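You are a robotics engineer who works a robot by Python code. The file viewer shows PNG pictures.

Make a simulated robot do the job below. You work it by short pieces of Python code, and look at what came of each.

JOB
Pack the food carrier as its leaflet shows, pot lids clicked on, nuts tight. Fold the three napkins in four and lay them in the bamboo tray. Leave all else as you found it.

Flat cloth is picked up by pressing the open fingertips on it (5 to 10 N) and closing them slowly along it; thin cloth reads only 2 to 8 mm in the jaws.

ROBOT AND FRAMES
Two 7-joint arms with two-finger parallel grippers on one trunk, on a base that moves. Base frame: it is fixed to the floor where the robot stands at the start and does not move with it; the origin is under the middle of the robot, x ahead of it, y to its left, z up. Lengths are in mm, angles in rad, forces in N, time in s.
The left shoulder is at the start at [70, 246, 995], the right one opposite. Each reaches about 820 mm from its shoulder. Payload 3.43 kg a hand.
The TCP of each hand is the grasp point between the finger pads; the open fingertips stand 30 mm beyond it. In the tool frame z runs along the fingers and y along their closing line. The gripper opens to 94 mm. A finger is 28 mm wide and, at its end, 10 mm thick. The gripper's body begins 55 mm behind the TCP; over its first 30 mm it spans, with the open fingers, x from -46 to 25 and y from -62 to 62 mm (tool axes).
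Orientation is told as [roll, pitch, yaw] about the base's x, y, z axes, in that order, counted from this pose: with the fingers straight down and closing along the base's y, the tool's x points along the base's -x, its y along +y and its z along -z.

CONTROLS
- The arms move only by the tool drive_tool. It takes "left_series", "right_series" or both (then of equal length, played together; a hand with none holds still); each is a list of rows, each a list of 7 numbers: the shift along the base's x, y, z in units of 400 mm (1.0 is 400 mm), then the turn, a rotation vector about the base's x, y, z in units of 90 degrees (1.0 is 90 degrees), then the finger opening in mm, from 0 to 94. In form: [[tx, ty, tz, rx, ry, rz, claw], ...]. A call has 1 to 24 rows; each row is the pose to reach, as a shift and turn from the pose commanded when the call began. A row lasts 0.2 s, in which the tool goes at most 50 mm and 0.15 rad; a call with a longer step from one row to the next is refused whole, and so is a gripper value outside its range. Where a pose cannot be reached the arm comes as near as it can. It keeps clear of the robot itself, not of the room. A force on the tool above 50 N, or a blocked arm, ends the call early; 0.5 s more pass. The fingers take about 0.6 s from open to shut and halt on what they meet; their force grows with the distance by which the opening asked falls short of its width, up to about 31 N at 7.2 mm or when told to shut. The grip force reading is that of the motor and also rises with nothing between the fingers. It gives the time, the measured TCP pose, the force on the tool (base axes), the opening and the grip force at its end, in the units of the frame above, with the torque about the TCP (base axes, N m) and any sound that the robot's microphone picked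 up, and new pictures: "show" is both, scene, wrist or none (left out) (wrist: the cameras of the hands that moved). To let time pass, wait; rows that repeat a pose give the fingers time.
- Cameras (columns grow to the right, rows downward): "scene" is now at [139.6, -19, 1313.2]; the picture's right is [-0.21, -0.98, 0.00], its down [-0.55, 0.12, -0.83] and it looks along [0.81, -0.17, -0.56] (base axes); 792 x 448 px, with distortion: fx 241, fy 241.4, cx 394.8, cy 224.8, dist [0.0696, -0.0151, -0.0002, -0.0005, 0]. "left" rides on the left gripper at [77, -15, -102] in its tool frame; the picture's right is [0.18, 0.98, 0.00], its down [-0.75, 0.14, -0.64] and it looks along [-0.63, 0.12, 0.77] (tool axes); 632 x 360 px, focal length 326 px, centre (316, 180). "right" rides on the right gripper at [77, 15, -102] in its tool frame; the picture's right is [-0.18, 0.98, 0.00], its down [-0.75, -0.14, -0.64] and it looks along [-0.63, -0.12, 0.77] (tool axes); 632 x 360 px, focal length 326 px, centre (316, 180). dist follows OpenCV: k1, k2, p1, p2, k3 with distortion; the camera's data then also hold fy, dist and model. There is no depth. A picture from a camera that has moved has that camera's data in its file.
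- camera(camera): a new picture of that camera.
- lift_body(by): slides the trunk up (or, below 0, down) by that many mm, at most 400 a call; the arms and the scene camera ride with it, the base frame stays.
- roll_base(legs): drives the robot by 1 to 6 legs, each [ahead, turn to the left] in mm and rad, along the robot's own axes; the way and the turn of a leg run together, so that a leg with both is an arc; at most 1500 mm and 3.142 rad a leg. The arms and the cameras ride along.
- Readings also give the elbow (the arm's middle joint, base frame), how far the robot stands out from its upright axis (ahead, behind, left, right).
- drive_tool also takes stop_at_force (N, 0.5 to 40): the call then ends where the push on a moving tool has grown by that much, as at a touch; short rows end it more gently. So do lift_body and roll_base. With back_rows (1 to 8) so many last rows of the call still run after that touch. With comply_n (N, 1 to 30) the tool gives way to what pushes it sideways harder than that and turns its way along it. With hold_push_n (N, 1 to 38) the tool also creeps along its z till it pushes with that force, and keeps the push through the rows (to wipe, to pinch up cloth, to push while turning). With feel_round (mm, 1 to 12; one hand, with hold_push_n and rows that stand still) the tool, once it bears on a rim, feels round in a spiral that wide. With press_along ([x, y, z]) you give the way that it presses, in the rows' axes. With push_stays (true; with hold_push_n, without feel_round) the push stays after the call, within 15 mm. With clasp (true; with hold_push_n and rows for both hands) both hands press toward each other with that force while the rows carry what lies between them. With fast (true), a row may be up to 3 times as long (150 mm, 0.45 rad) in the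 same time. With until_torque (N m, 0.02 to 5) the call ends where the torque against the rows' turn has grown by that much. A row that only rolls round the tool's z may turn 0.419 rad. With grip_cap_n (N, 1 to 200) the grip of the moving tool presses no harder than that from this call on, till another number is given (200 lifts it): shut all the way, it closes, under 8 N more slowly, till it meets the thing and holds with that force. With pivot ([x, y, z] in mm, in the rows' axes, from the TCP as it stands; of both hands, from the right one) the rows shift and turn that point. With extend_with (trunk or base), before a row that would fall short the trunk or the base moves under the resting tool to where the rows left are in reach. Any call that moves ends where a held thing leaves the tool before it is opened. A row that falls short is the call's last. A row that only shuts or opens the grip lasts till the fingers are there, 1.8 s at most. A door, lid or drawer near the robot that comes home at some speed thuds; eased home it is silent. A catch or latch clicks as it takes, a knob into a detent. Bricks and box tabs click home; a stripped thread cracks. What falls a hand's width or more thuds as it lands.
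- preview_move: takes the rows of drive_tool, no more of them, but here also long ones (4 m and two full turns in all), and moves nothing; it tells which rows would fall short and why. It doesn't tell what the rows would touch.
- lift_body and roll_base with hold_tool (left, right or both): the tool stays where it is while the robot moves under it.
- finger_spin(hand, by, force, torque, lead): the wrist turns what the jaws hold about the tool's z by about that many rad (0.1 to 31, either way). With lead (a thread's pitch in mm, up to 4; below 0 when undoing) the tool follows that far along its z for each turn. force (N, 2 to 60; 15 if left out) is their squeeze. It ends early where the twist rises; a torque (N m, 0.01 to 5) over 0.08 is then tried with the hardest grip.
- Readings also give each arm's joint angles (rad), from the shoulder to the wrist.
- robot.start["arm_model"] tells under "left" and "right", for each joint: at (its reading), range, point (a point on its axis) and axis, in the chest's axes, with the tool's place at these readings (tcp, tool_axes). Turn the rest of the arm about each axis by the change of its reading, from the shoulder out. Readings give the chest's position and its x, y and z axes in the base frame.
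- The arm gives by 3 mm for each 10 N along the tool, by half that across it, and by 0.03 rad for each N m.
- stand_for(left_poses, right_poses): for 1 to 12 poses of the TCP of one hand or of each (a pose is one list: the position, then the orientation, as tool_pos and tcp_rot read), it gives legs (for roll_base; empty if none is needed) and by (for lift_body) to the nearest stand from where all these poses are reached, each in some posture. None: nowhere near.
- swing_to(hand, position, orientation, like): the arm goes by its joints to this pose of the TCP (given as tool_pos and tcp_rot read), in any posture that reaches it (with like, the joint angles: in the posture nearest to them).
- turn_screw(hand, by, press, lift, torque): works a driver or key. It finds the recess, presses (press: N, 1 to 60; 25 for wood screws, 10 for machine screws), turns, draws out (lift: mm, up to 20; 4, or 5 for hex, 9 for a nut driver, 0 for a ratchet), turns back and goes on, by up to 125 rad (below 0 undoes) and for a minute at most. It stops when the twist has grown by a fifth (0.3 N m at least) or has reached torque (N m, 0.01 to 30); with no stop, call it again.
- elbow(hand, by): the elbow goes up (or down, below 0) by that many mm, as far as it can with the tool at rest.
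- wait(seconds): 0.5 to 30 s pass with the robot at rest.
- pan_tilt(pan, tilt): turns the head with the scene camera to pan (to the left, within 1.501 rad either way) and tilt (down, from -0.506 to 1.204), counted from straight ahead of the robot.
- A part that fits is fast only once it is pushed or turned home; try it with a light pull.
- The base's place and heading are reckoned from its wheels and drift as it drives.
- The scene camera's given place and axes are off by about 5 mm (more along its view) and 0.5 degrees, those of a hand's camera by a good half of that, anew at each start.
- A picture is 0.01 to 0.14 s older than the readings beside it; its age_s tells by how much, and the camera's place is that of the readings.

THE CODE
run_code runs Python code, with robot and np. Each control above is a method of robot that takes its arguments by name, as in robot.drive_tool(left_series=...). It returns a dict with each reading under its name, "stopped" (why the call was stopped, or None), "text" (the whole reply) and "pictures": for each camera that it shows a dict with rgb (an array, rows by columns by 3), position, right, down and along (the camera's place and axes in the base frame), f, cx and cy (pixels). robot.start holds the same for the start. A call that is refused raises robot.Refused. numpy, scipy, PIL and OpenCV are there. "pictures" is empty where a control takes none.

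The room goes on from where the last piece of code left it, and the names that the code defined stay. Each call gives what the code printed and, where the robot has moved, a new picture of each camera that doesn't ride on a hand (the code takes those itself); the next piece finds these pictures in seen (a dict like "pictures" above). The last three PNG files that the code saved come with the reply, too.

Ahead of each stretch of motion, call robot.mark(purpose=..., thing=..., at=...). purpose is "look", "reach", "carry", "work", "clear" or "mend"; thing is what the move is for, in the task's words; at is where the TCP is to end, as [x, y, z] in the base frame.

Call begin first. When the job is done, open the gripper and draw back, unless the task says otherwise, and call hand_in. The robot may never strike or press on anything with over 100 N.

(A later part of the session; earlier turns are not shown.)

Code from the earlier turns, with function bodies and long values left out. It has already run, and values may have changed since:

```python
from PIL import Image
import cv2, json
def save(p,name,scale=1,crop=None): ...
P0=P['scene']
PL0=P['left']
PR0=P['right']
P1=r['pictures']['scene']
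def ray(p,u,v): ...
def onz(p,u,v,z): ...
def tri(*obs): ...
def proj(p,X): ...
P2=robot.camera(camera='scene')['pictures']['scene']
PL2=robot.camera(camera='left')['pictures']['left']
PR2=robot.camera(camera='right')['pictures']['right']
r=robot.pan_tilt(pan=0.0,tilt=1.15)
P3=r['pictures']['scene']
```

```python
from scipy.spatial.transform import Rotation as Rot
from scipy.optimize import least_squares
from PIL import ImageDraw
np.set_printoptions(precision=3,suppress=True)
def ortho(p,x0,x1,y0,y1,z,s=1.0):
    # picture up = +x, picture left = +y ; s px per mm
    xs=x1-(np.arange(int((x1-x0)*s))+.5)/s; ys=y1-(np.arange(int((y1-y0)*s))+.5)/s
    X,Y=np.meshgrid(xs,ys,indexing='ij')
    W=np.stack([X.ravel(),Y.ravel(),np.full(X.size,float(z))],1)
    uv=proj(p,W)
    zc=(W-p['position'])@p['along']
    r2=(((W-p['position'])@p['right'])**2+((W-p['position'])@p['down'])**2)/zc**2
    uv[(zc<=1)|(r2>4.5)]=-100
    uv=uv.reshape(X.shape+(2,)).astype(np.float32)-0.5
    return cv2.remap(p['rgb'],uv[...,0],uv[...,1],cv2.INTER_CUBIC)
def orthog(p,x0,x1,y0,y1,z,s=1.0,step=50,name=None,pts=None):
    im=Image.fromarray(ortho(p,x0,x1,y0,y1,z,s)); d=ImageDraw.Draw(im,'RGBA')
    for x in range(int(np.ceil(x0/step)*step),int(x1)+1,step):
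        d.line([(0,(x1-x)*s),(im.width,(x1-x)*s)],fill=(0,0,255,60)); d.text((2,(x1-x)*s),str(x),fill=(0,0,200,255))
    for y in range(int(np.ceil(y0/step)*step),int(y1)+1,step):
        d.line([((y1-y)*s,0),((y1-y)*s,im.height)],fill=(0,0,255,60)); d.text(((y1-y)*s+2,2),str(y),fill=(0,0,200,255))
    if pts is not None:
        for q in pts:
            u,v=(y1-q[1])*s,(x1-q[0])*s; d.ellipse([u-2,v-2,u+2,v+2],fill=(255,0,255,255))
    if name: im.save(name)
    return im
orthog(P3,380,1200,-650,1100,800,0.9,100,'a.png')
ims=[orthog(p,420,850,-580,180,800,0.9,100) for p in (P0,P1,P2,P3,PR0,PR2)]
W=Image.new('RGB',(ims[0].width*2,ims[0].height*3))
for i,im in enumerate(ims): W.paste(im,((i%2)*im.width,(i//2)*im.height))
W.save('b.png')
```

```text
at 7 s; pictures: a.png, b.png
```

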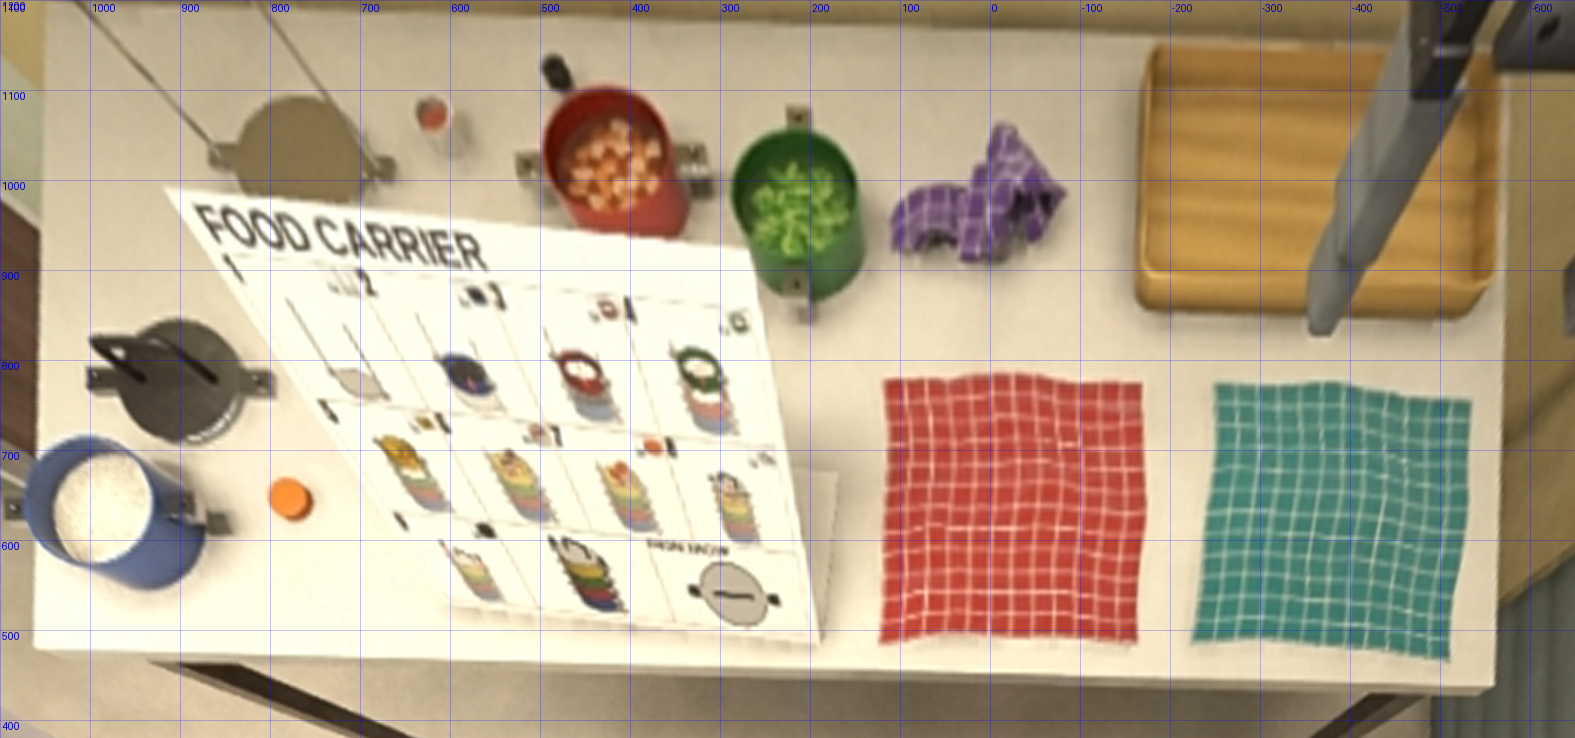

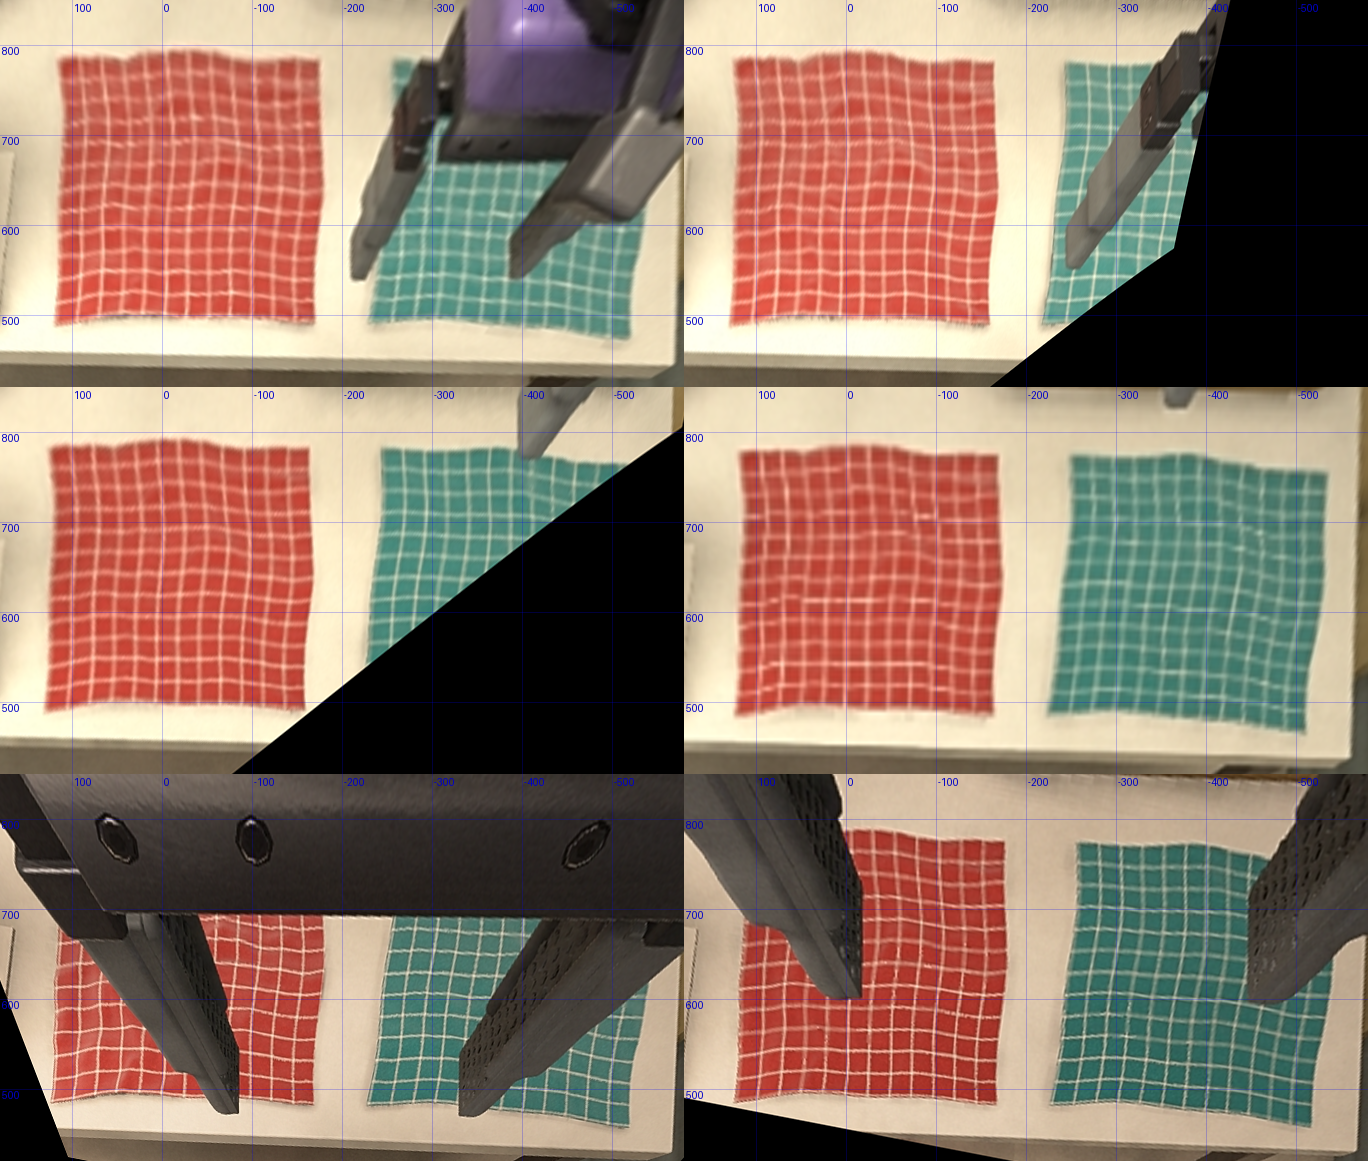

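```python
CAL={'scene':np.zeros(6),'left':np.zeros(6),'right':np.zeros(6)}
def corr(p,cam=None,c=None):
    cam=cam or p['cam']; c=CAL[cam] if c is None else c
    raw=p.get('raw',p)
    Rm=np.stack([raw['right'],raw['down'],raw['along']],1)
    U,_,Vt=np.linalg.svd(Rm); Rm=U@Vt
    R2=Rm@Rot.from_rotvec(c[:3]).as_matrix()
    q=dict(p); q['raw']=raw; q['cam']=cam
    q['position']=raw['position']+Rm@c[3:]; q['right'],q['down'],q['along']=R2[:,0],R2[:,1],R2[:,2]
    return q
for p in (P0,P1,P2,P3): p['cam']='scene'
for p in (PL0,PL2): p['cam']='left'
for p in (PR0,PR2): p['cam']='right'
def patch(p,X,e1,e2,h,s):
    g=(np.arange(-int(h*s),int(h*s)+1))/s
    A,B=np.meshgrid(g,g,indexing='ij')
    W=X+A.ravel()[:,None]*e1+B.ravel()[:,None]*e2
    uv=proj(p,W); H,Wd=p['rgb'].shape[:2]
    if uv.min()<2 or uv[:,0].max()>Wd-2 or uv[:,1].max()>H-2 or ((W-p['position'])@p['along']).min()<1: return None
    uv=uv.reshape(A.shape+(2,)).astype(np.float32)-.5
    g=p['rgb'].astype(np.float32); g=(g[...,1]+g[...,2]+g[...,0]*0.3)
    return cv2.remap(g,uv[...,0],uv[...,1],cv2.INTER_CUBIC)
def match(ref,p,X,e1,e2,h=24,sr=10,s=1.0,blur=1.5):
    a=patch(ref,X,e1,e2,h,s); b=patch(p,X,e1,e2,h+sr,s)
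    if a is None or b is None: return None
    a=cv2.GaussianBlur(a,(0,0),blur*s); b=cv2.GaussianBlur(b,(0,0),blur*s)
    m=cv2.matchTemplate(b,a,cv2.TM_CCOEFF_NORMED)
    i,j=np.unravel_index(m.argmax(),m.shape)
    if i in(0,m.shape[0]-1) or j in (0,m.shape[1]-1): return None
    di=.5*(m[i-1,j]-m[i+1,j])/(m[i-1,j]-2*m[i,j]+m[i+1,j]); dj=.5*(m[i,j-1]-m[i,j+1])/(m[i,j-1]-2*m[i,j]+m[i,j+1])
    c=(m.shape[0]-1)/2
    return m[i,j],proj(p,X+((i+di-c)*e1+(j+dj-c)*e2)/s)[0]
VIEWS=[P0,P1,P2,P3,PR0,PR2,PL0,PL2]
TR=[] # tracks: (X,[(view idx,uv)])
ex,ey,ez=np.eye(3)
for x in np.arange(500,790,45):
  for y in list(np.arange(-150,120,45))+list(np.arange(-500,-240,45)):
    X=np.array([x,y,800.]); obs=[(3,proj(P3,X)[0])]
    for k in (0,1,2,4,5):
        m=match(P3,VIEWS[k],X,ex,ey,blur=2)
        if m and m[0]>0.8: obs.append((k,m[1]))
    if len(obs)>=3: TR.append((X,obs))
print(len(TR))
LB=np.array([520,598,803.]); LBR=np.array([492,192,803.]); LT=np.array([675,592,1060.])
e1=(LBR-LB)/np.linalg.norm(LBR-LB); e2=LT-LB; e2-=e1*(e2@e1); e2/=np.linalg.norm(e2)
def onplane(p,u,v,X0,n):
    o,d=ray(p,u,v); return o+d*((X0-o)@n)/(d@n)
nL=np.cross(e1,e2)
for (u,v) in [(52,262),(114,258),(174,252),(229,245),(57,302),(120,298),(179,292),(234,287),(66,348),(140,336),(224,328),(35,221),(80,219),(120,217),(205,311),(85,340),(135,230),(195,227),(147,275),(200,270)]:
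    X=onplane(P0,u,v,LB,nL); obs=[(0,np.array([u,v],float))]
    for k in (1,2,3,5,6,7):
        m=match(P0,VIEWS[k],X,e1,e2,h=26,sr=18,blur=2)
        if m and m[0]>0.8: obs.append((k,m[1]))
    print(len(obs),[o[0] for o in obs],end=';')
    if len(obs)>=3: TR.append((X,obs))
def BA(VIEWS,TR,sig=0.35,verbose=True):
    nv=len(VIEWS); cams=['scene','left','right']
    def views(z): return [corr(p,None,z[6*cams.index(p['cam']):][:6]*np.array([1e-3]*3+[1]*3)+z[18+6*i:][:6]*np.array([1e-3]*3+[1]*3)) for i,p in enumerate(VIEWS)]
    idx=[[ (t,o[1]) for t,(X,obs) in enumerate(TR) for o in obs if o[0]==k] for k in range(nv)]
    idx=[(np.array([a for a,b in l],int),np.array([b for a,b in l]).reshape(-1,2)) for l in idx]
    def res(z):
        V=views(z); Xs=z[18+6*nv:].reshape(-1,3); out=[]
        for k in range(nv):
            if len(idx[k][0]): out.append(((proj(V[k],Xs[idx[k][0]])-idx[k][1])/sig).ravel())
        out.append(z[:18]/np.array([7,7,7,4,4,7]+[4,4,4,2.5,2.5,3.5]*2))
        for i,p in enumerate(VIEWS): out.append(z[18+6*i:][:6]/np.array([1,1,1,.5,.5,.5] if p['cam']=='scene' else [2,2,2,.7,.7,.7]))
        return np.concatenate(out)
    z0=np.concatenate([np.concatenate([CAL[c]*np.array([1e3]*3+[1]*3) for c in cams]),np.zeros(6*nv)]+[X for X,o in TR])
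    s=least_squares(res,z0,loss='soft_l1',f_scale=2,max_nfev=25)
    z=s.x; cov=np.linalg.inv(s.jac.T@s.jac)
    if verbose:
        print('rms',np.sqrt(np.mean(res(z)**2)))
        for i,c in enumerate(cams): print(c,z[6*i:6*i+6],np.sqrt(np.diag(cov))[6*i:6*i+6])
        print(z[18:18+6*nv].reshape(-1,6))
    return {c:z[6*i:6*i+6]*np.array([1e-3]*3+[1]*3) for i,c in enumerate(cams)},z[18+6*nv:].reshape(-1,3),views(z)
cal,Xs,V=BA(VIEWS,TR)
print(Xs[::4].round(1))
```

```text
65
5 [0, 1, 2, 3, 7];4 [0, 1, 2, 3];5 [0, 1, 2, 3, 7];4 [0, 1, 2, 3];5 [0, 1, 2, 3, 7];4 [0, 1, 2, 3];5 [0, 1, 2, 3, 7];4 [0, 1, 2, 3];6 [0, 1, 2, 3, 6, 7];4 [0, 1, 2, 3];4 [0, 1, 2, 3];4 [0, 1, 2, 3];4 [0, 1, 2, 3];3 [0, 1, 3];4 [0, 1, 2, 3];5 [0, 1, 2, 3, 7];4 [0, 1, 2, 3];4 [0, 1, 2, 3];4 [0, 1, 2, 3];5 [0, 1, 2, 3, 7];rms 0.47979588208192664
scene [ -4.269   6.039   3.76   -2.715   0.79  -10.529] [1.411 1.62  1.661 0.959 1.184 1.232]
left [-4.767 -2.617  0.113 -1.035  6.136 -1.597] [4.164 3.539 2.717 1.973 2.011 2.276]
right [ 1.312  0.999 -9.014  0.76  -0.291 -2.09 ] [2.486 2.466 2.236 1.508 1.515 1.603]
[[-0.265 -0.197 -0.243  0.081  0.178 -0.127]
 [-0.156  0.113  0.437  0.082  0.015  0.026]
 [-0.038 -0.025  0.123 -0.056 -0.032 -0.262]
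 [ 0.379  0.223 -0.236 -0.148 -0.148  0.326]
 [ 0.106 -0.308 -0.537  0.234 -0.006  0.076]
 [ 0.218  0.561 -0.993 -0.173 -0.017 -0.157]
 [-0.     0.233  0.004  0.092 -0.     0.015]
 [-1.059 -0.874  0.024 -0.173  0.312 -0.077]]
[[ 494.7 -154.2  801.4]
 [ 493.4   27.8  803.4]
 [ 493.5 -416.9  801.7]
 [ 540.2 -154.1  801.7]
 [ 539.9   27.5  803.7]
 [ 539.  -325.2  802.8]
 [ 585.5  -63.3  802.2]
 [ 584.  -325.2  803.1]
 [ 630.3  -63.4  803.2]
 [ 630.1 -372.   801.6]
 [ 675.1 -109.   803.2]
 [ 674.7   71.7  804.4]
 [ 720.6 -109.8  802.6]
 [ 718.9   71.6  804.8]
 [ 765.5 -155.3  803.3]
 [ 765.    26.2  803.7]
 [ 766.1 -281.1  802. ]
 [ 593.9  233.9  995.7]
 [ 549.3  237.   919.1]
 [ 658.8  542.1 1056.3]
 [ 540.3  508.1  852.5]
 [ 577.1  293.9  954.6]]
at 7 s; pictures: none, as the robot has not moved
```

```python
CAL.update(cal)
P0,P1,P2,P3,PR0,PR2,PL0,PL2=[corr(p) for p in VIEWS]
VIEWS=[P0,P1,P2,P3,PR0,PR2,PL0,PL2]
def zoom(p,crop,s,name=None,step=10,pts=None):
    im=Image.fromarray(p['rgb']).crop(crop); im=im.resize((int(im.width*s),int(im.height*s)),Image.BICUBIC)
    d=ImageDraw.Draw(im,'RGBA')
    for u in range(int(np.ceil(crop[0]/step)*step),crop[2],step):
        d.line([((u-crop[0])*s,0),((u-crop[0])*s,im.height)],fill=(0,0,255,35)); d.text(((u-crop[0])*s+2,2),str(u),fill=(0,0,255,255))
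    for v in range(int(np.ceil(crop[1]/step)*step),crop[3],step):
        d.line([(0,(v-crop[1])*s),(im.width,(v-crop[1])*s)],fill=(0,0,255,35)); d.text((2,(v-crop[1])*s),str(v),fill=(0,0,255,255))
    if pts is not None:
        for u,v in np.atleast_2d(pts):
            a,b=(u-crop[0])*s,(v-crop[1])*s; d.ellipse([a-1.5,b-1.5,a+1.5,b+1.5],fill=(255,0,255,255))
    if name: im.save(name)
    return im
zoom(P3,(50,25,380,220),4.5,'a.png',20)
zoom(PL2,(290,80,610,230),4.5,'b.png',20)
zoom(PR2,(500,0,632,260),4.5,'c.png',20)
```

```text
at 7 s; pictures: a.png, b.png, c.png
```

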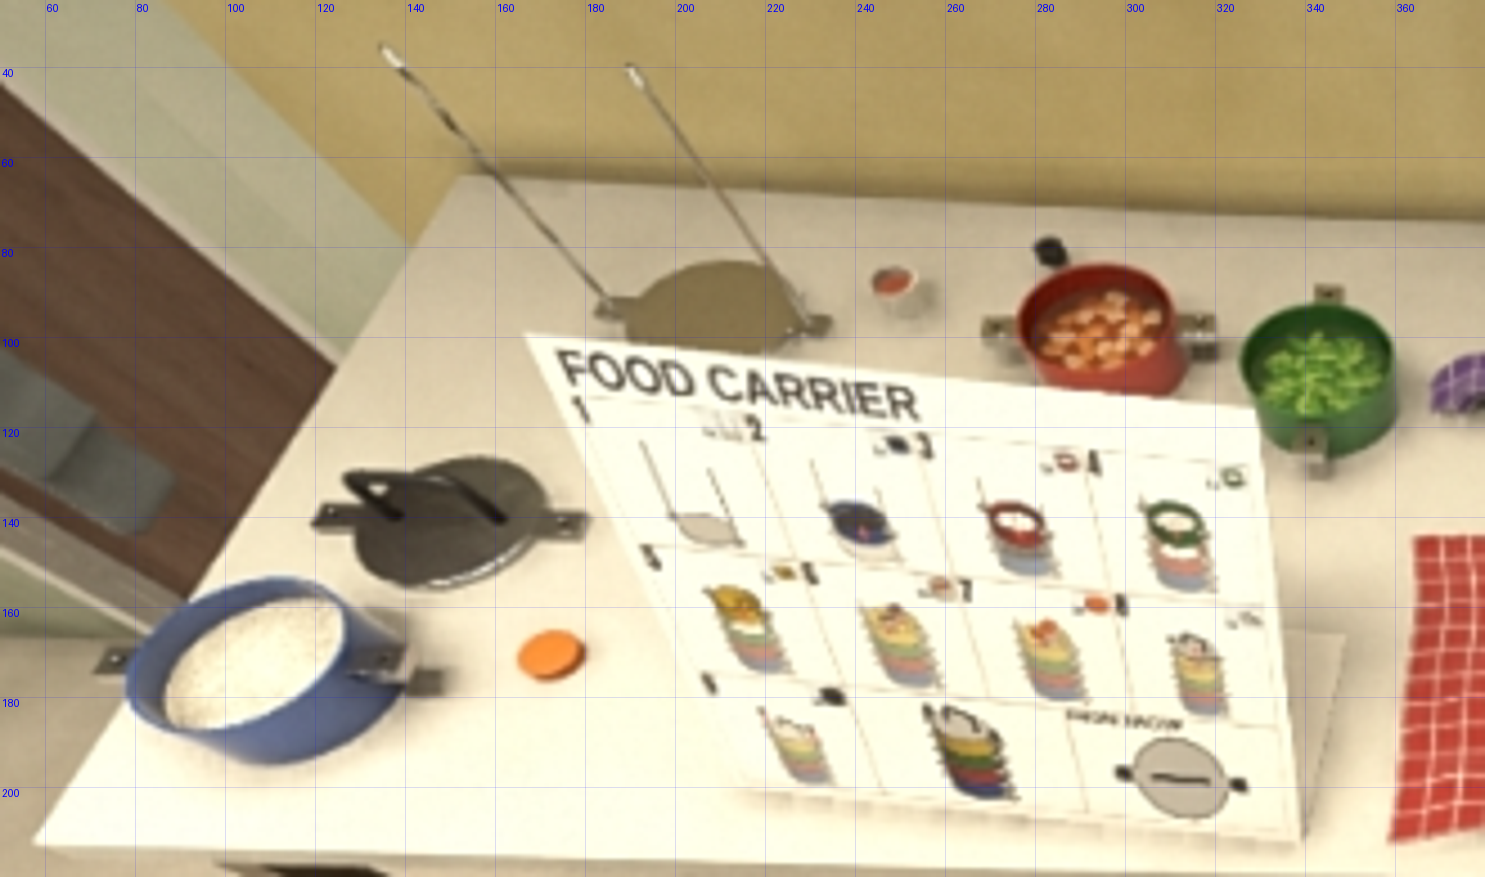

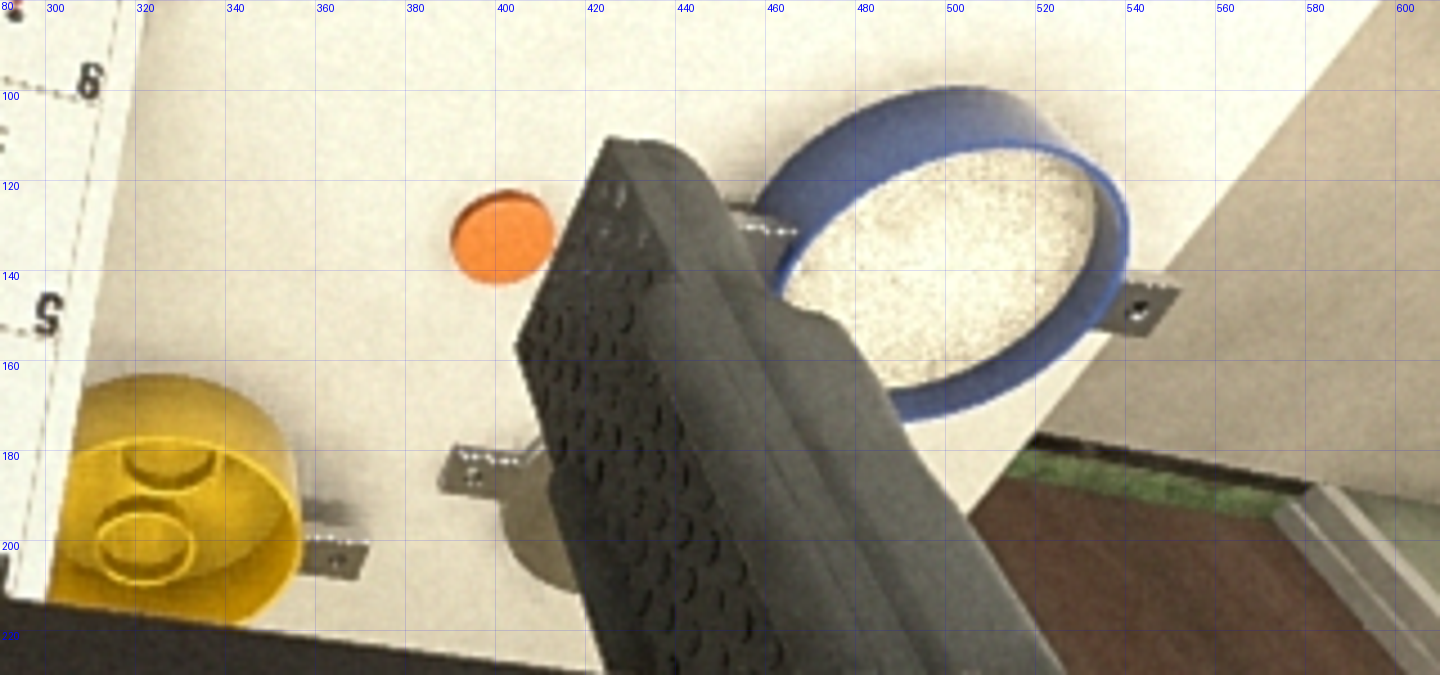

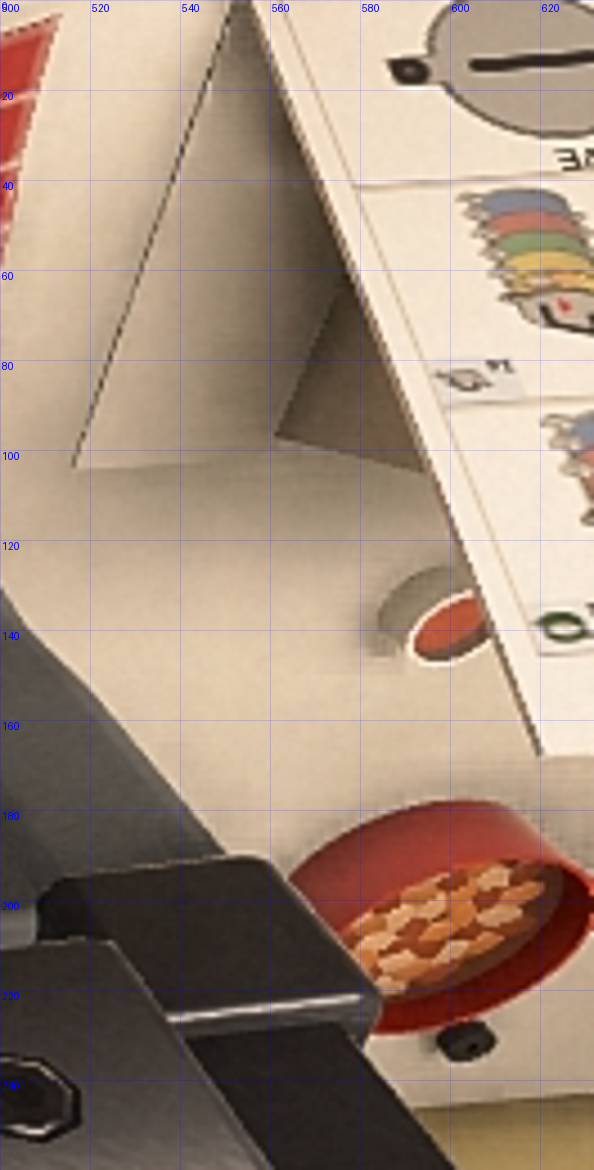

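```python
np.set_printoptions(precision=1,suppress=True)
print('rod L tip',tri((P3,135,35.5),(P0,32,177),(P1,375,121),(P2,377.5,172.5)))
print('rod R tip',tri((P3,190,39.5),(P0,106,174),(P1,404,127),(P2,402.5,183)))
print('rod feet',onz(P3,186,93.5,803),onz(P3,229.5,97,803))
print('blue far hole',tri((P3,76,171.5),(PL2,543,149)))
print('cover hole',tri((P3,175.5,141.5),(PL2,395,185.5)), onz(P3,124,140,812))
print('lid',tri((P3,172.5,170),(PL2,401.5,133)))
for z in (840,850):
    print(z,'blue holes',onz(P3,76,171.5,z),onz(P3,135,172,z),'red',onz(P3,271.5,98.3,z),onz(P3,316,97,z),'green',onz(P3,345,90.5,z),onz(P3,341,123,z),'yellow',onz(PL2,365,204.5,z), onz(PL2,357,200,z))
print('nut',tri((P3,283.5,81),(PR2,603.5,231.5)))
print('pot1',onz(P3,248.5,87.5,830),'pot2',onz(PR2,600,139,830))
print('leaf TL',tri((P3,166.5,99),(P0,7,215),(P1,364.5,139),(P2,369.5,209)))
print('leaf TR',tri((P3,329,116),(P0,257,204),(P1,491,180),(P2,469,263.5),(PR2,620,167)))
print('leaf base back R',onz(PR2,516.5,104,800),onz(P3,348.5,166.5,800),'BR',onz(P3,338.5,211.5,800),'BL',onz(PL2,326,56,802))
print('table',onz(P3,57.5,212.5,799),onz(P3,152.5,64,799),onz(P3,568.5,224.5,799),onz(P3,400,74.5,799))
print('legs',onz(P3,232,265,0),onz(P3,477,270,0))
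print('tray',onz(P3,434,77,830),onz(P3,434,124,830),onz(P3,535,123,830),onz(P3,434,128,800))
print('wall right',onz(P3,567,303,0),onz(P3,549,230,0))
```

```text
rod L tip (array([1019.2,  842.6, 1010.9]), [2.5, 3.8, 3.9, 1.3])
rod R tip (array([ 995.8,  659.8, 1017.2]), [2.3, 3.4, 1.2, 3.1])
rod feet [1021.8  848.2  803. ] [1009.7  675.4  803. ]
blue far hole (array([ 603.7, 1021.9,  843.3]), [1.5, 1.5])
cover hole (array([766.9, 803.4, 806.8]), [1.5, 1.5]) [766.2 973.4 812. ]
lid (array([638.7, 770.5, 808.2]), [2.1, 2.1])
840 blue holes [ 607.6 1026.4  840. ] [608.1 848.8 840. ] red [963.7 482.3 840. ] [976.3 310.7 840. ] green [1015.3  197.9  840. ] [841.6 201.4 840. ] yellow [801.3 742.9 840. ] [791.6 722.8 840. ]
850 blue holes [ 600.4 1011.8  850. ] [600.9 836.7 850. ] red [951.4 475.4 850. ] [963.9 306.3 850. ] green [1002.3  195.1  850. ] [831.1 198.5 850. ] yellow [792.  739.1 850. ] [782.6 719.4 850. ]
nut (array([1110.8,  474.1,  805.3]), [0.3, 0.3])
pot1 [1032.8  590.   830. ] pot2 [767.1 334.5 830. ]
leaf TL (array([ 669.4,  583.9, 1066.9]), [1.3, 1.5, 0.9, 2.0])
leaf TR (array([ 629.3,  170.4, 1064.9]), [0.6, 1.2, 2.4, 0.7, 2.1])
leaf base back R [671.7 166.2 800. ] [671.2 168.9 800. ] BR [483.9 190.  800. ] BL [523.5 602.3 802. ]
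table [ 480.4 1065.4  799. ] [1198.4 1042.4  799. ] [ 432.8 -570.4  799. ] [1170.4  -29.8  799. ]
legs [ 514.8 1021.7    0. ] [ 470.1 -531.7    0. ]
tray [1109.3 -173.5  830. ] [ 847.5 -156.8  830. ] [ 843.4 -540.9  830. ] [ 857.8 -162.2  800. ]
wall right [  276.4 -1028.5    -0. ] [  745.5 -1051.8     0. ]
at 7 s; pictures: none, as the robot has not moved
```

```python
for nm,pos in [('nut',[1111,474,835]),('frame',[1012,760,900]),('pot1',[1033,590,840]),('red',[965,330,860]),('green',[860,200,860]),('tray',[980,-350,860]),('napfar',[780,-20,830])]:
    for hand in ('left','right'):
        try:
            r=robot.stand_for(**{hand+'_poses':[pos+[0,0,0]]})
            print(nm,hand,r['text'] if isinstance(r,dict) else r)
        except Exception as e: print(nm,hand,'ERR',e)
```

```text
nut left legs: [[0.0, 0.876], [585.8, 0.0], [0.0, -1.923]]
by: -100.0
nut right legs: [[0.0, 1.012], [707.5, 0.0], [0.0, 0.035]]
by: -100.0
frame left legs: [[0.0, 0.695], [585.8, 0.0], [0.0, -0.956]]
by: 0.0
frame right legs: [[0.0, 1.012], [707.5, 0.0], [0.0, 0.035]]
by: 0.0
pot1 left legs: [[0.0, 0.695], [585.8, 0.0], [0.0, -0.956]]
by: 0.0
pot1 right legs: [[0.0, 1.063], [772.2, 0.0], [0.0, -0.539]]
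by: -100.0
red left legs: [[450.0, 0.0]]
by: 0.0
red right legs: [[0.0, 0.588], [540.8, 0.0], [0.0, -0.326]]
by: 0.0
green left legs: [[0.0, -0.244], [309.2, 0.0], [0.0, 0.244]]
by: -100.0
green right legs: [[0.0, 0.321], [474.3, 0.0], [0.0, -0.321]]
by: 0.0
tray left legs: [[0.0, -0.644], [375.0, 0.0], [0.0, -0.403]]
by: -100.0
tray right legs: [[0.0, -0.166], [456.2, 0.0], [0.0, 0.166]]
by: 0.0
napfar left legs: [[0.0, -0.464], [335.4, 0.0], [0.0, 0.464]]
by: 0.0
napfar right legs: [[0.0, 0.244], [309.2, 0.0], [0.0, -0.244]]
by: 0.0
at 7 s; pictures: scene
```

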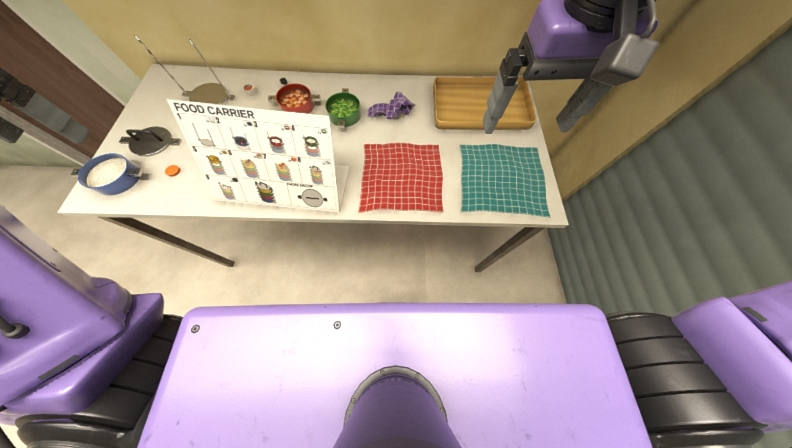

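```python
np.set_printoptions(precision=2,suppress=True,linewidth=150)
AM=robot.start['arm_model']
R0=np.diag([-1.,1,-1])
def rpy2R(e): return Rot.from_euler('xyz',e).as_matrix()@R0
def R2rpy(Rm): return Rot.from_matrix(Rm@R0.T).as_euler('xyz')
def rv(v): return Rot.from_rotvec(np.array(v,float)).as_matrix()
_A={h:dict(at=np.array(AM[h]['at']),p=np.array(AM[h]['point']),a=np.array(AM[h]['axis'])/np.linalg.norm(AM[h]['axis'],axis=1)[:,None],tcp=np.array(AM[h]['tcp']),R=np.array(AM[h]['tool_axes']).T,rng=np.array(AM[h]['range'])) for h in AM}
def _rod(a,t):
    K=np.array([[0,-a[2],a[1]],[a[2],0,-a[0]],[-a[1],a[0],0]]); return np.eye(3)+np.sin(t)*K+(1-np.cos(t))*K@K
def fk(h,q,chest=(0,0,0,0)):
    A=_A[h]; Rm=_rod(np.array([0,0,1.]),chest[3]); t=np.array(chest[:3],float); pts=[];ax=[]
    for i in range(7):
        pts.append(Rm@A['p'][i]+t); ax.append(Rm@A['a'][i])
        Ri=_rod(A['a'][i],q[i]-A['at'][i]); t=t+Rm@(A['p'][i]-Ri@A['p'][i]); Rm=Rm@Ri
    return Rm@A['tcp']+t,Rm@A['R'],np.array(pts),np.array(ax)
def ik(h,pos,Rm,q0,chest,it=80,null=None):
    q=np.array(q0,float); rng=_A[h]['rng']
    for k in range(it):
        p,Rc,pts,ax=fk(h,q,chest)
        e=np.concatenate([(pos-p)/300,Rot.from_matrix(Rm@Rc.T).as_rotvec()])
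        if np.linalg.norm(e)<2e-4 and null is None: break
        J=np.concatenate([np.cross(ax,p-pts).T/300,ax.T])
        Ji=J.T@np.linalg.inv(J@J.T+2e-3*np.eye(6))
        dq=Ji@e
        if null is not None and k<it-15: dq+=(np.eye(7)-np.linalg.pinv(J)@J)@(null-q)*0.3
        m=np.abs(dq).max()
        if m>.3: dq*=.3/m
        q=np.clip(q+dq,rng[:,0]+.02,rng[:,1]-.02)
    p,Rc,pts,ax=fk(h,q,chest)
    return q,np.linalg.norm(pos-p),np.linalg.norm(Rot.from_matrix(Rm@Rc.T).as_rotvec())
for h in AM:
    p,Rm,pts,ax=fk(h,np.zeros(7)); print(h,p,'\n',Rm,'\n',pts,'\n',ax)
r=robot.preview_move(left_series=[[0,-0.5,0,0,0,0,94]])
print(r)
```

```text
left [  69.95  246.23 -814.08] 
 [[-1. -0.  0.]
 [-0.  1. -0.]
 [-0. -0. -1.]] 
 [[  69.9   177.      0.  ]
 [  69.9   246.3     0.  ]
 [  69.91  246.29  -86.92]
 [  40.28  246.24 -289.59]
 [  69.94  246.29 -396.61]
 [  69.96  246.24 -624.08]
 [  69.9   246.22 -679.08]] 
 [[ 0.   -1.    0.  ]
 [ 1.    0.    0.  ]
 [-0.   -0.    1.  ]
 [ 0.    1.    0.  ]
 [-0.   -0.    1.  ]
 [-0.   -0.87  0.5 ]
 [-0.    0.    1.  ]]
right [  69.8  -246.58 -814.03] 
 [[-1. -0. -0.]
 [-0.  1. -0.]
 [ 0. -0. -1.]] 
 [[  69.9  -177.1     0.  ]
 [  69.9  -246.3     0.  ]
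 [  69.9  -246.25  -86.9 ]
 [  40.24 -246.33 -289.56]
 [  69.96 -246.34 -396.54]
 [  69.92 -246.44 -624.03]
 [  69.87 -246.46 -679.03]] 
 [[ 0.   -1.    0.  ]
 [-1.    0.    0.  ]
 [ 0.   -0.   -1.  ]
 [ 0.    1.   -0.  ]
 [-0.   -0.   -1.  ]
 [-0.   -0.87 -0.5 ]
 [-0.   -0.   -1.  ]]
{'stopped': None, 'text': 'every row is in reach', 'every row is in reach': '', 'pictures': {}}
at 7 s; pictures: scene
```

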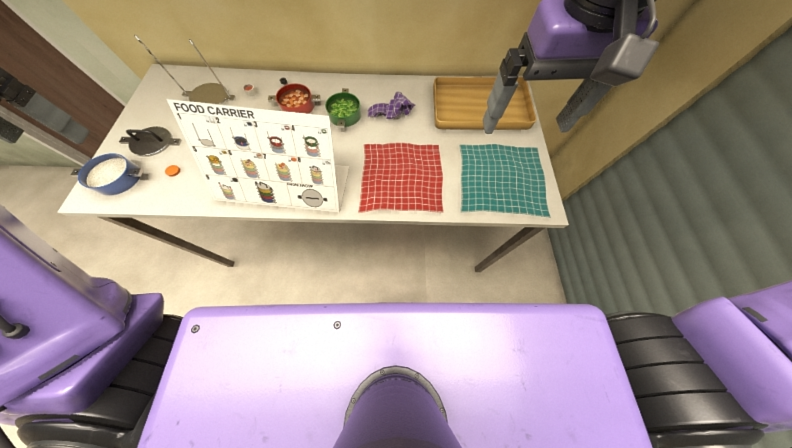

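```python
def Rt(yaw,tilt=None):
    # yaw about z, then tilt = rotation vector in base axes
    Rm=rv([0,0,yaw])@R0
    return Rm if tilt is None else rv(tilt)@Rm
rng_=np.random.default_rng(0)
def sols(h,pos,Rm,chest,n=60):
    out=[]
    for k in range(n):
        q0=rng_.uniform(_A[h]['rng'][:,0],_A[h]['rng'][:,1])
        q,e,a=ik(h,np.array(pos,float),Rm,q0,chest,it=60)
        if e<1 and a<.01: out.append(q)
    return out
def follow(h,q,poses,chest,null=None,verbose=True):
    out=[]
    p0,Ra,_,_=fk(h,q,chest)
    for pos,Rm in poses:
        pos=np.array(pos,float); d=Rot.from_matrix(Rm@Ra.T).as_rotvec(); n=int(max(np.linalg.norm(pos-p0)/40,np.linalg.norm(d)/.15,1))+1; worst=0
        for i in range(1,n+1):
            q,e,a=ik(h,p0+(pos-p0)*i/n,rv(d*i/n)@Ra,q,chest,it=30); worst=max(worst,e+a*100)
        p0,Ra=pos,Rm; out.append(q)
        if verbose: print(h,pos,'q',q,'elbow',fk(h,q,chest)[2][3].round(0),'err %.1f'%worst)
    return out
ch=(250,-190,1255,0)
qL=np.array(robot.start['left_joint angles']); qR=np.array(robot.start['right_joint angles'])
PLs=[([765,-20,950],Rt(0)),([765,-20,833],Rt(0)),([765,-20,990],Rt(0)),([765,-190,840],Rt(0,[.6,0,0])),([638,-60,900],Rt(-1.57,[-.2,0,0])),([638,-60,833],Rt(-1.57,[-.2,0,0])),([505,-368,833],Rt(0))]
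PRs=[([510,-20,950],Rt(0)),([510,-20,833],Rt(0)),([510,-20,990],Rt(0)),([510,-190,840],Rt(0,[.6,0,0])),([638,-165,900],Rt(1.57,[.2,0,0])),([638,-165,833],Rt(1.57,[.2,0,0])),([760,-385,833],Rt(0))]
follow('left',qL,PLs,ch); follow('right',qR,PRs,ch)
qRm,e,a=ik('right',np.array([630,-379,1299.]),Rt(0),qL,ch); print(qRm,e,a)
follow('right',qRm,PRs,ch)
```

```text
left [765. -20. 950.] q [ 2.23 -0.38 -0.09  1.66  0.73 -0.72 -0.02] elbow [ 551.  -49. 1397.] err 0.3
left [765. -20. 833.] q [ 1.87 -0.36 -0.15  1.45  0.71 -0.56 -0.07] elbow [ 589.  -42. 1308.] err 0.0
left [765. -20. 990.] q [ 2.34 -0.38 -0.08  1.7   0.73 -0.8   0.02] elbow [ 534.  -49. 1422.] err 0.0
left [ 765. -190.  840.] q [ 1.26 -0.38  0.71  0.43 -0.81 -1.83  1.55] elbow [ 562.  -69. 1153.] err 56.1
left [638. -60. 900.] q [ 1.79  0.73  0.8   2.08 -1.45 -0.88 -0.04] elbow [ 549.  233. 1286.] err 0.1
left [638. -60. 833.] q [ 1.62  0.65  0.78  1.94 -1.6  -0.76 -0.03] elbow [ 564.  214. 1246.] err 0.0
left [ 505. -368.  833.] q [ 1.32 -0.38  1.04  1.39 -1.38 -1.31  2.24] elbow [ 567.  -75. 1176.] err 0.8
right [510. -20. 950.] q [ 1.86 -0.38  1.1   1.63  1.53  1.16 -1.58] elbow [ 572. -304. 1317.] err 8.5
right [510. -20. 833.] q [ 1.39 -0.38  1.    1.42  1.12  1.24 -1.6 ] elbow [ 572. -305. 1192.] err 6.5
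right [510. -20. 990.] q [ 1.71 -0.28  1.29  1.67  1.26  1.47 -1.65] elbow [ 589. -329. 1285.] err 0.0
right [ 510. -190.  840.] q [ 1.33  0.58  0.88  2.16  0.41  0.58 -1.22] elbow [ 563. -576. 1177.] err 0.0
right [ 638. -165.  900.] q [ 2.22 -0.38  0.44  1.83  0.3  -0.26 -1.15] elbow [ 546. -317. 1393.] err 13.1
right [ 638. -165.  833.] q [ 1.97 -0.38  0.36  1.69  0.02 -0.17 -0.98] elbow [ 574. -319. 1333.] err 17.4
right [ 760. -385.  833.] q [ 1.89 -0.26 -0.11  1.49  0.58 -0.5  -0.07] elbow [ 596. -364. 1315.] err 5.3
[ 2.95 -0.33  0.02  2.08  0.84 -1.68  0.37] 143.52529609858462 0.5154182207078286
right [510. -20. 950.] q [ 1.88 -0.38  1.09  1.63 -0.96 -1.14  2.19] elbow [ 571. -304. 1321.] err 14.1
right [510. -20. 833.] q [ 1.38 -0.38  1.    1.42 -1.34 -1.25  2.23] elbow [ 572. -305. 1190.] err 4.2
right [510. -20. 990.] q [ 1.71 -0.28  1.29  1.67 -1.04 -1.48  2.34] elbow [ 589. -329. 1284.] err 0.0
right [ 510. -190.  840.] q [ 1.3   0.6   0.91  2.16 -2.41 -0.6   2.18] elbow [ 558. -581. 1170.] err 0.0
right [ 638. -165.  900.] q [ 2.23 -0.38  0.42  1.83 -2.84  0.27  1.75] elbow [ 545. -317. 1396.] err 23.0
right [ 638. -165.  833.] q [ 1.99 -0.38  0.33  1.69 -2.84  0.18  1.76] elbow [ 573. -320. 1338.] err 37.4
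right [ 760. -385.  833.] q [ 1.87 -0.37 -0.22  1.49 -2.55  0.57  2.61] elbow [ 589. -337. 1308.] err 24.2
at 7 s; pictures: none, as the robot has not moved
```

```python
def Rax(a,t):
    a=np.array(a,float); K=np.array([[0,-a[2],a[1]],[a[2],0,-a[0]],[-a[1],a[0],0]]); t=np.asarray(t)[...,None,None]
    return np.eye(3)+np.sin(t)*K+(1-np.cos(t))*(K@K)
E0=np.array([-29.65,0,-289.6]); W0=np.array([0,0,-624.05])
RNG=_A['left']['rng']
PSI=np.radians(np.arange(-180,180,5.))
MIR=np.diag([1.,-1,1])
def aik(h,pos,Rm,chest,psi=PSI):
    """returns q[n,4(branch),7], elbow[n,3], wrist[3]; None if too far"""
    Rc=Rax([0,0,1],chest[3]); c=np.array(chest[:3],float)
    p=Rc.T@(np.array(pos,float)-c); Rl=Rc.T@Rm
    if h=='right': p=MIR@p; Rl=MIR@Rl@MIR
    S=np.array([69.9,246.3,0]); W=p-190*Rl[:,2]; d=W-S; L=np.linalg.norm(d)
    a=np.linalg.norm(E0); F=W0-E0; b=np.linalg.norm(F)
    cs=(L*L-a*a-b*b)/(2*a*b)
    if cs>0.9995 or cs<-1: return None
    # rotation about +y by q4
    ang=lambda v:np.arctan2(v[0],v[2])
    d0=(ang(F)-ang(E0)+np.pi)%(2*np.pi)-np.pi
    sg=S4
    q4=(sg*np.arccos(cs)-d0)*S4b
    R4=Rax([0,S4b,0],q4); Wq=E0+R4@F
    u0=Wq/np.linalg.norm(Wq); v0=E0-u0*(E0@u0); v0/=np.linalg.norm(v0); B0=np.stack([u0,v0,np.cross(u0,v0)],1)
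    u=d/L; up=np.array([0,0,1.])-u*u[2]; up/=np.linalg.norm(up); out=np.cross(up,u)
    v=np.cos(psi)[:,None]*up+np.sin(psi)[:,None]*out
    B=np.stack([np.broadcast_to(u,v.shape),v,np.cross(u,v)],2)
    Rs=B@B0.T
    Q=np.zeros((len(psi),4,7))
    z=Rs[:,:,2]  # = R(-y,q1)R(x,q2) ez
    s2=-z[:,1]
    a6=np.array([0,-np.sqrt(3)/2,.5])
    Rw=np.swapaxes(Rs@R4,1,2)@Rl@R0.T
    for bs in (0,1):
        q2=np.arcsin(np.clip(s2,-1,1)); q2=q2 if bs==0 else np.pi-q2
        c2=np.cos(q2); q1=np.arctan2(-z[:,0]/c2,z[:,2]/c2)
        M=np.swapaxes(Rax([0,-1,0],q1)@Rax([1,0,0],q2),1,2)@Rs; q3=np.arctan2(M[:,1,0],M[:,0,0])
        for bw in (0,1):
            c6=(Rw[:,2,2]-.25)/.75
            q6=np.where(c6<-1,3.2,np.arccos(np.clip(c6,-1,1)))*(-1 if bw==0 else 1)
            R6=Rax(a6,q6); w=R6[:,:,2]
            q5=np.arctan2(Rw[:,1,2],Rw[:,0,2])-np.arctan2(w[:,1],w[:,0]); q5=(q5+np.pi)%(2*np.pi)-np.pi
            M=np.swapaxes(Rax([0,0,1],q5)@R6,1,2)@Rw; q7=np.arctan2(M[:,1,0],M[:,0,0])
            Q[:,bs*2+bw]=np.stack([q1,q2,q3,np.full_like(q1,q4),q5,q6,q7],1)
    E=S+Rs@E0
    if h=='right': E=E@MIR; W=MIR@W
    return Q,E@Rc.T+c,Rc@W+c
for S4 in (1,-1):
  for S4b in (1,-1):
    p,Rm,pts,ax=fk('left',qL)
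    Q,E,W=aik('left',p,Rm,(0,0,0,0),np.radians(np.arange(-180,180,.5)))
    i=np.linalg.norm(E-pts[3],axis=1).argmin(); print(S4,S4b,i/2-180,Q[i,0],qL)
print(fk('left',[0,0,0,1,0,0,0])[2][5])
```

```text
1 1 -21.5 [ 2.62  0.1  -0.92  1.48  0.81 -1.51 -0.55] [ 2.62  0.1  -0.93  1.48  0.81 -1.51 -0.55]
1 -1 -21.5 [ 2.62  0.1  -0.92 -1.48  0.81 -1.51 -0.55] [ 2.62  0.1  -0.93  1.48  0.81 -1.51 -0.55]
-1 1 -21.5 [ 2.49  0.26  2.24 -1.1  -2.26 -1.73 -0.4 ] [ 2.62  0.1  -0.93  1.48  0.81 -1.51 -0.55]
-1 -1 -21.5 [ 2.49  0.26  2.24  1.1  -2.26 -1.73 -0.4 ] [ 2.62  0.1  -0.93  1.48  0.81 -1.51 -0.55]
[-225.15  246.25 -495.29]
at 7 s; pictures: none, as the robot has not moved
```

```python
S4=1;S4b=1
# leaflet as point cloud
LFC=np.array([[484,190,800],[523,602,800],[669,584,1067],[629,170,1065.]])
def leafcloud(C=LFC):
    return np.array([(C[0]*(1-a)+C[1]*a)*(1-b)+(C[3]*(1-a)+C[2]*a)*b for a in np.linspace(0,1,22) for b in np.linspace(0,1,12)])
OBS=leafcloud()
def segd(A,B,Pc):
    A=np.atleast_2d(A);B=np.atleast_2d(B); A,B=np.broadcast_arrays(A,B)
    d=B-A; t=np.clip(np.einsum('nmk,nk->nm',Pc[None]-A[:,None],d)/(d*d).sum(1)[:,None],0,1)
    return np.linalg.norm(Pc[None]-A[:,None]-t[...,None]*d[:,None],axis=2).min(1)
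def shoulder(h,chest): return Rax([0,0,1],chest[3])@np.array([69.9,246.3 if h=='left' else -246.3,0])+np.array(chest[:3],float)
def score(h,pos,Rm,chest,branch=(0,1),psimax=110,obs=True):
    psi=np.radians(np.arange(-psimax,psimax+1,5.))
    r=aik(h,pos,Rm,chest,psi)
    if r is None: return -1,None,None
    Q,E,W=r; Q=Q[:,list(branch)]
    m=np.minimum(Q-RNG[:,0],RNG[:,1]-Q); m[...,3]=np.minimum(m[...,3],Q[...,3]-.3)
    m=np.minimum(m.min(2),np.abs(Q[...,5])-.1)
    if obs:
        cl=np.minimum(segd(E,W,OBS)-48,segd(shoulder(h,chest),E,OBS)-60)
        m=np.minimum(m,cl[:,None]/100)
    i,j=np.unravel_index(m.argmax(),m.shape)
    return m[i,j],Q[i,j],E[i]
def show(h,poses,ch,branch=(0,1)):
    for pos,Rm in poses:
        s,q,E=score(h,pos,Rm,ch,branch); print(h,np.array(pos).round(0),'%.2f'%s,q,None if E is None else E.round(0))
def fold1(cx,cy,dirn,far):
    # returns dict of poses
    out={}
    for h in ('left','right'):
        x=cx+(128 if h==far else -128)
        out[h]=[([x,cy,833],Rt(0)),([x,cy,990],Rt(0)),([x,cy+dirn*170,845],Rt(0,[-dirn*.5,0,0]))]
    return out
def fold2(cx,cy):
    return {'left':[([cx,cy+53,833],Rt(-1.57,[-.2,0,0])),([cx,cy+53,1020],Rt(-1.57,[-.2,0,0]))],'right':[([cx,cy-53,833],Rt(1.57,[.2,0,0])),([cx,cy-53,1020],Rt(1.57,[.2,0,0]))]}
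def worst(Ds,ch,branch=(0,1)): return min(score(h,p,Rm,ch,branch)[0] for D in Ds for h in D for p,Rm in D[h])
res=[]
for bx in (150,200,250,300):
  for by in (-250,-200,-100,0):
    for bz in (1000,1080,1160):
      for hd in (-.4,0,.4):
        ch=(bx,by,bz,hd)
        a=max(worst([fold1(638,-20,-1,f)],ch) for f in ('left','right')); 
        if a>0: res.append((round(min(a,worst([fold2(638,-112)],ch)),2),ch))
res.sort(reverse=True); print(res[:15])
```

```text
[(np.float64(0.26), (200, -250, 1160, 0.4)), (np.float64(0.26), (200, -250, 1080, 0.4)), (np.float64(0.23), (200, -250, 1000, 0.4)), (np.float64(0.19), (250, 0, 1160, -0.4)), (np.float64(0.17), (250, 0, 1080, -0.4)), (np.float64(0.17), (200, -200, 1160, 0)), (np.float64(0.17), (200, -200, 1080, 0)), (np.float64(0.16), (250, -250, 1080, 0.4)), (np.float64(0.16), (200, -100, 1080, 0)), (np.float64(0.15), (250, -250, 1000, 0.4)), (np.float64(0.14), (250, 0, 1000, -0.4)), (np.float64(0.14), (250, -200, 1160, 0)), (np.float64(0.14), (250, -250, 1160, 0.4)), (np.float64(0.14), (200, -100, 1160, 0)), (np.float64(0.14), (200, -200, 1000, 0))]
at 7 s; pictures: none, as the robot has not moved
```

```python
def Rline(phi,side,lean=0.,lay=0.,camout=True):
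    """hand on a fold line whose direction (to the left hand) is base y turned by phi. side=+1 left hand, -1 right.
    lean>0: body leans outward along the line. lay>0: body leans toward the robot (fingers point ahead)."""
    yaw=-side*np.pi/2*(1 if camout else -1)
    return rv([0,0,phi])@rv([0,-lay,0])@rv([-side*lean,0,0])@Rt(yaw)
def pair(c,half,phi,lean=0,lay=0,camout=(True,True),leans=None):
    d=np.array([-np.sin(phi),np.cos(phi),0]); leans=leans or (lean,lean)
    return {'left':[(np.array(c)+half*d,Rline(phi,1,leans[0],lay,camout[0]))],'right':[(np.array(c)-half*d,Rline(phi,-1,leans[1],lay,camout[1]))]}
for ch in [(170,-200,1080,0),(170,-200,1160,0),(220,-200,1160,0),(220,-200,1080,0),(170,-100,1160,0),(200,-150,1120,0.2)]:
    print(ch)
    for nm,D in [('red',pair([638,-20,833],126,0,leans=(-.15,0),camout=(False,True))),('red up',pair([620,-100,990],126,0,leans=(-.15,0),camout=(False,True))),('teal',pair([630,-378,833],124,0)),
                 ('f2+',pair([620,-200,833],53,1.0,.2)),('f2-',pair([620,-200,833],53,-1.0,.2)),('f2++',pair([620,-200,833],53,1.57,.2)),('f2--',pair([620,-200,833],53,-1.57,.2)),
                 ('lay+',pair([520,-200,845],126,.57,0,.5)),('lay-',pair([520,-200,845],126,-.57,0,.5))]:
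        print('  ',nm,[ '%.2f/%.2f'%(score(h,*D[h][0],ch,(0,))[0],score(h,*D[h][0],ch,(1,))[0]) for h in D])
```

```text
(170, -200, 1080, 0)
   red ['0.46/0.43', '0.56/0.56']
   red up ['0.29/0.54', '0.78/0.78']
   teal ['0.57/0.57', '0.55/0.55']
   f2+ ['0.43/0.43', '0.80/0.80']
   f2- ['0.72/0.72', '0.43/0.43']
   f2++ ['0.50/0.50', '0.62/0.62']
   f2-- ['0.62/0.62', '0.50/0.50']
   lay+ ['-0.04/-0.04', '0.15/0.15']
   lay- ['0.15/0.15', '-0.04/-0.04']
(170, -200, 1160, 0)
   red ['0.41/0.41', '0.54/0.54']
   red up ['0.35/0.49', '0.73/0.73']
   teal ['0.55/0.55', '0.63/0.63']
   f2+ ['0.51/0.51', '0.76/0.76']
   f2- ['0.74/0.74', '0.51/0.51']
   f2++ ['0.58/0.58', '0.58/0.58']
   f2-- ['0.58/0.58', '0.58/0.58']
   lay+ ['0.08/0.08', '0.25/0.25']
   lay- ['0.25/0.25', '0.08/0.08']
(220, -200, 1160, 0)
   red ['0.37/0.37', '0.59/0.59']
   red up ['0.30/0.30', '0.55/0.55']
   teal ['0.58/0.55', '0.44/0.44']
   f2+ ['0.36/0.36', '0.85/0.85']
   f2- ['0.73/0.73', '0.36/0.36']
   f2++ ['0.44/0.44', '0.68/0.68']
   f2-- ['0.62/0.62', '0.44/0.44']
   lay+ ['0.01/0.01', '0.10/0.10']
   lay- ['0.10/0.10', '0.01/0.01']
(220, -200, 1080, 0)
   red ['0.38/0.38', '0.60/0.60']
   red up ['0.34/0.35', '0.60/0.60']
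   teal ['0.57/0.46', '0.36/0.36']
   f2+ ['0.27/0.27', '0.80/0.80']
   f2- ['0.71/0.71', '0.27/0.27']
   f2++ ['0.35/0.35', '0.71/0.71']
   f2-- ['0.62/0.62', '0.35/0.35']
   lay+ ['-0.12/-0.12', '-0.01/-0.01']
   lay- ['-0.01/-0.01', '-0.12/-0.12']
(170, -100, 1160, 0)
   red ['0.35/0.35', '0.85/0.82']
   red up ['0.42/0.59', '0.56/0.56']
   teal ['0.17/0.17', '0.74/0.74']
   f2+ ['0.56/0.56', '0.96/0.96']
   f2- ['0.44/0.44', '0.35/0.35']
   f2++ ['0.46/0.46', '0.88/0.88']
   f2-- ['0.20/0.20', '0.37/0.37']
   lay+ ['0.37/0.37', '0.20/0.20']
   lay- ['0.41/0.41', '-0.12/-0.12']
(200, -150, 1120, 0.2)
   red ['0.35/0.35', '0.59/0.59']
   red up ['0.37/0.64', '0.33/0.33']
   teal ['0.13/0.13', '0.36/0.36']
   f2+ ['0.55/0.49', '0.61/0.61']
   f2- ['0.36/0.36', '0.09/0.09']
   f2++ ['0.41/0.41', '0.75/0.75']
   f2-- ['0.15/0.15', '0.15/0.15']
   lay+ ['0.22/0.22', '-0.10/-0.10']
   lay- ['0.34/0.34', '-0.28/-0.28']
at 7 s; pictures: none, as the robot has not moved
```

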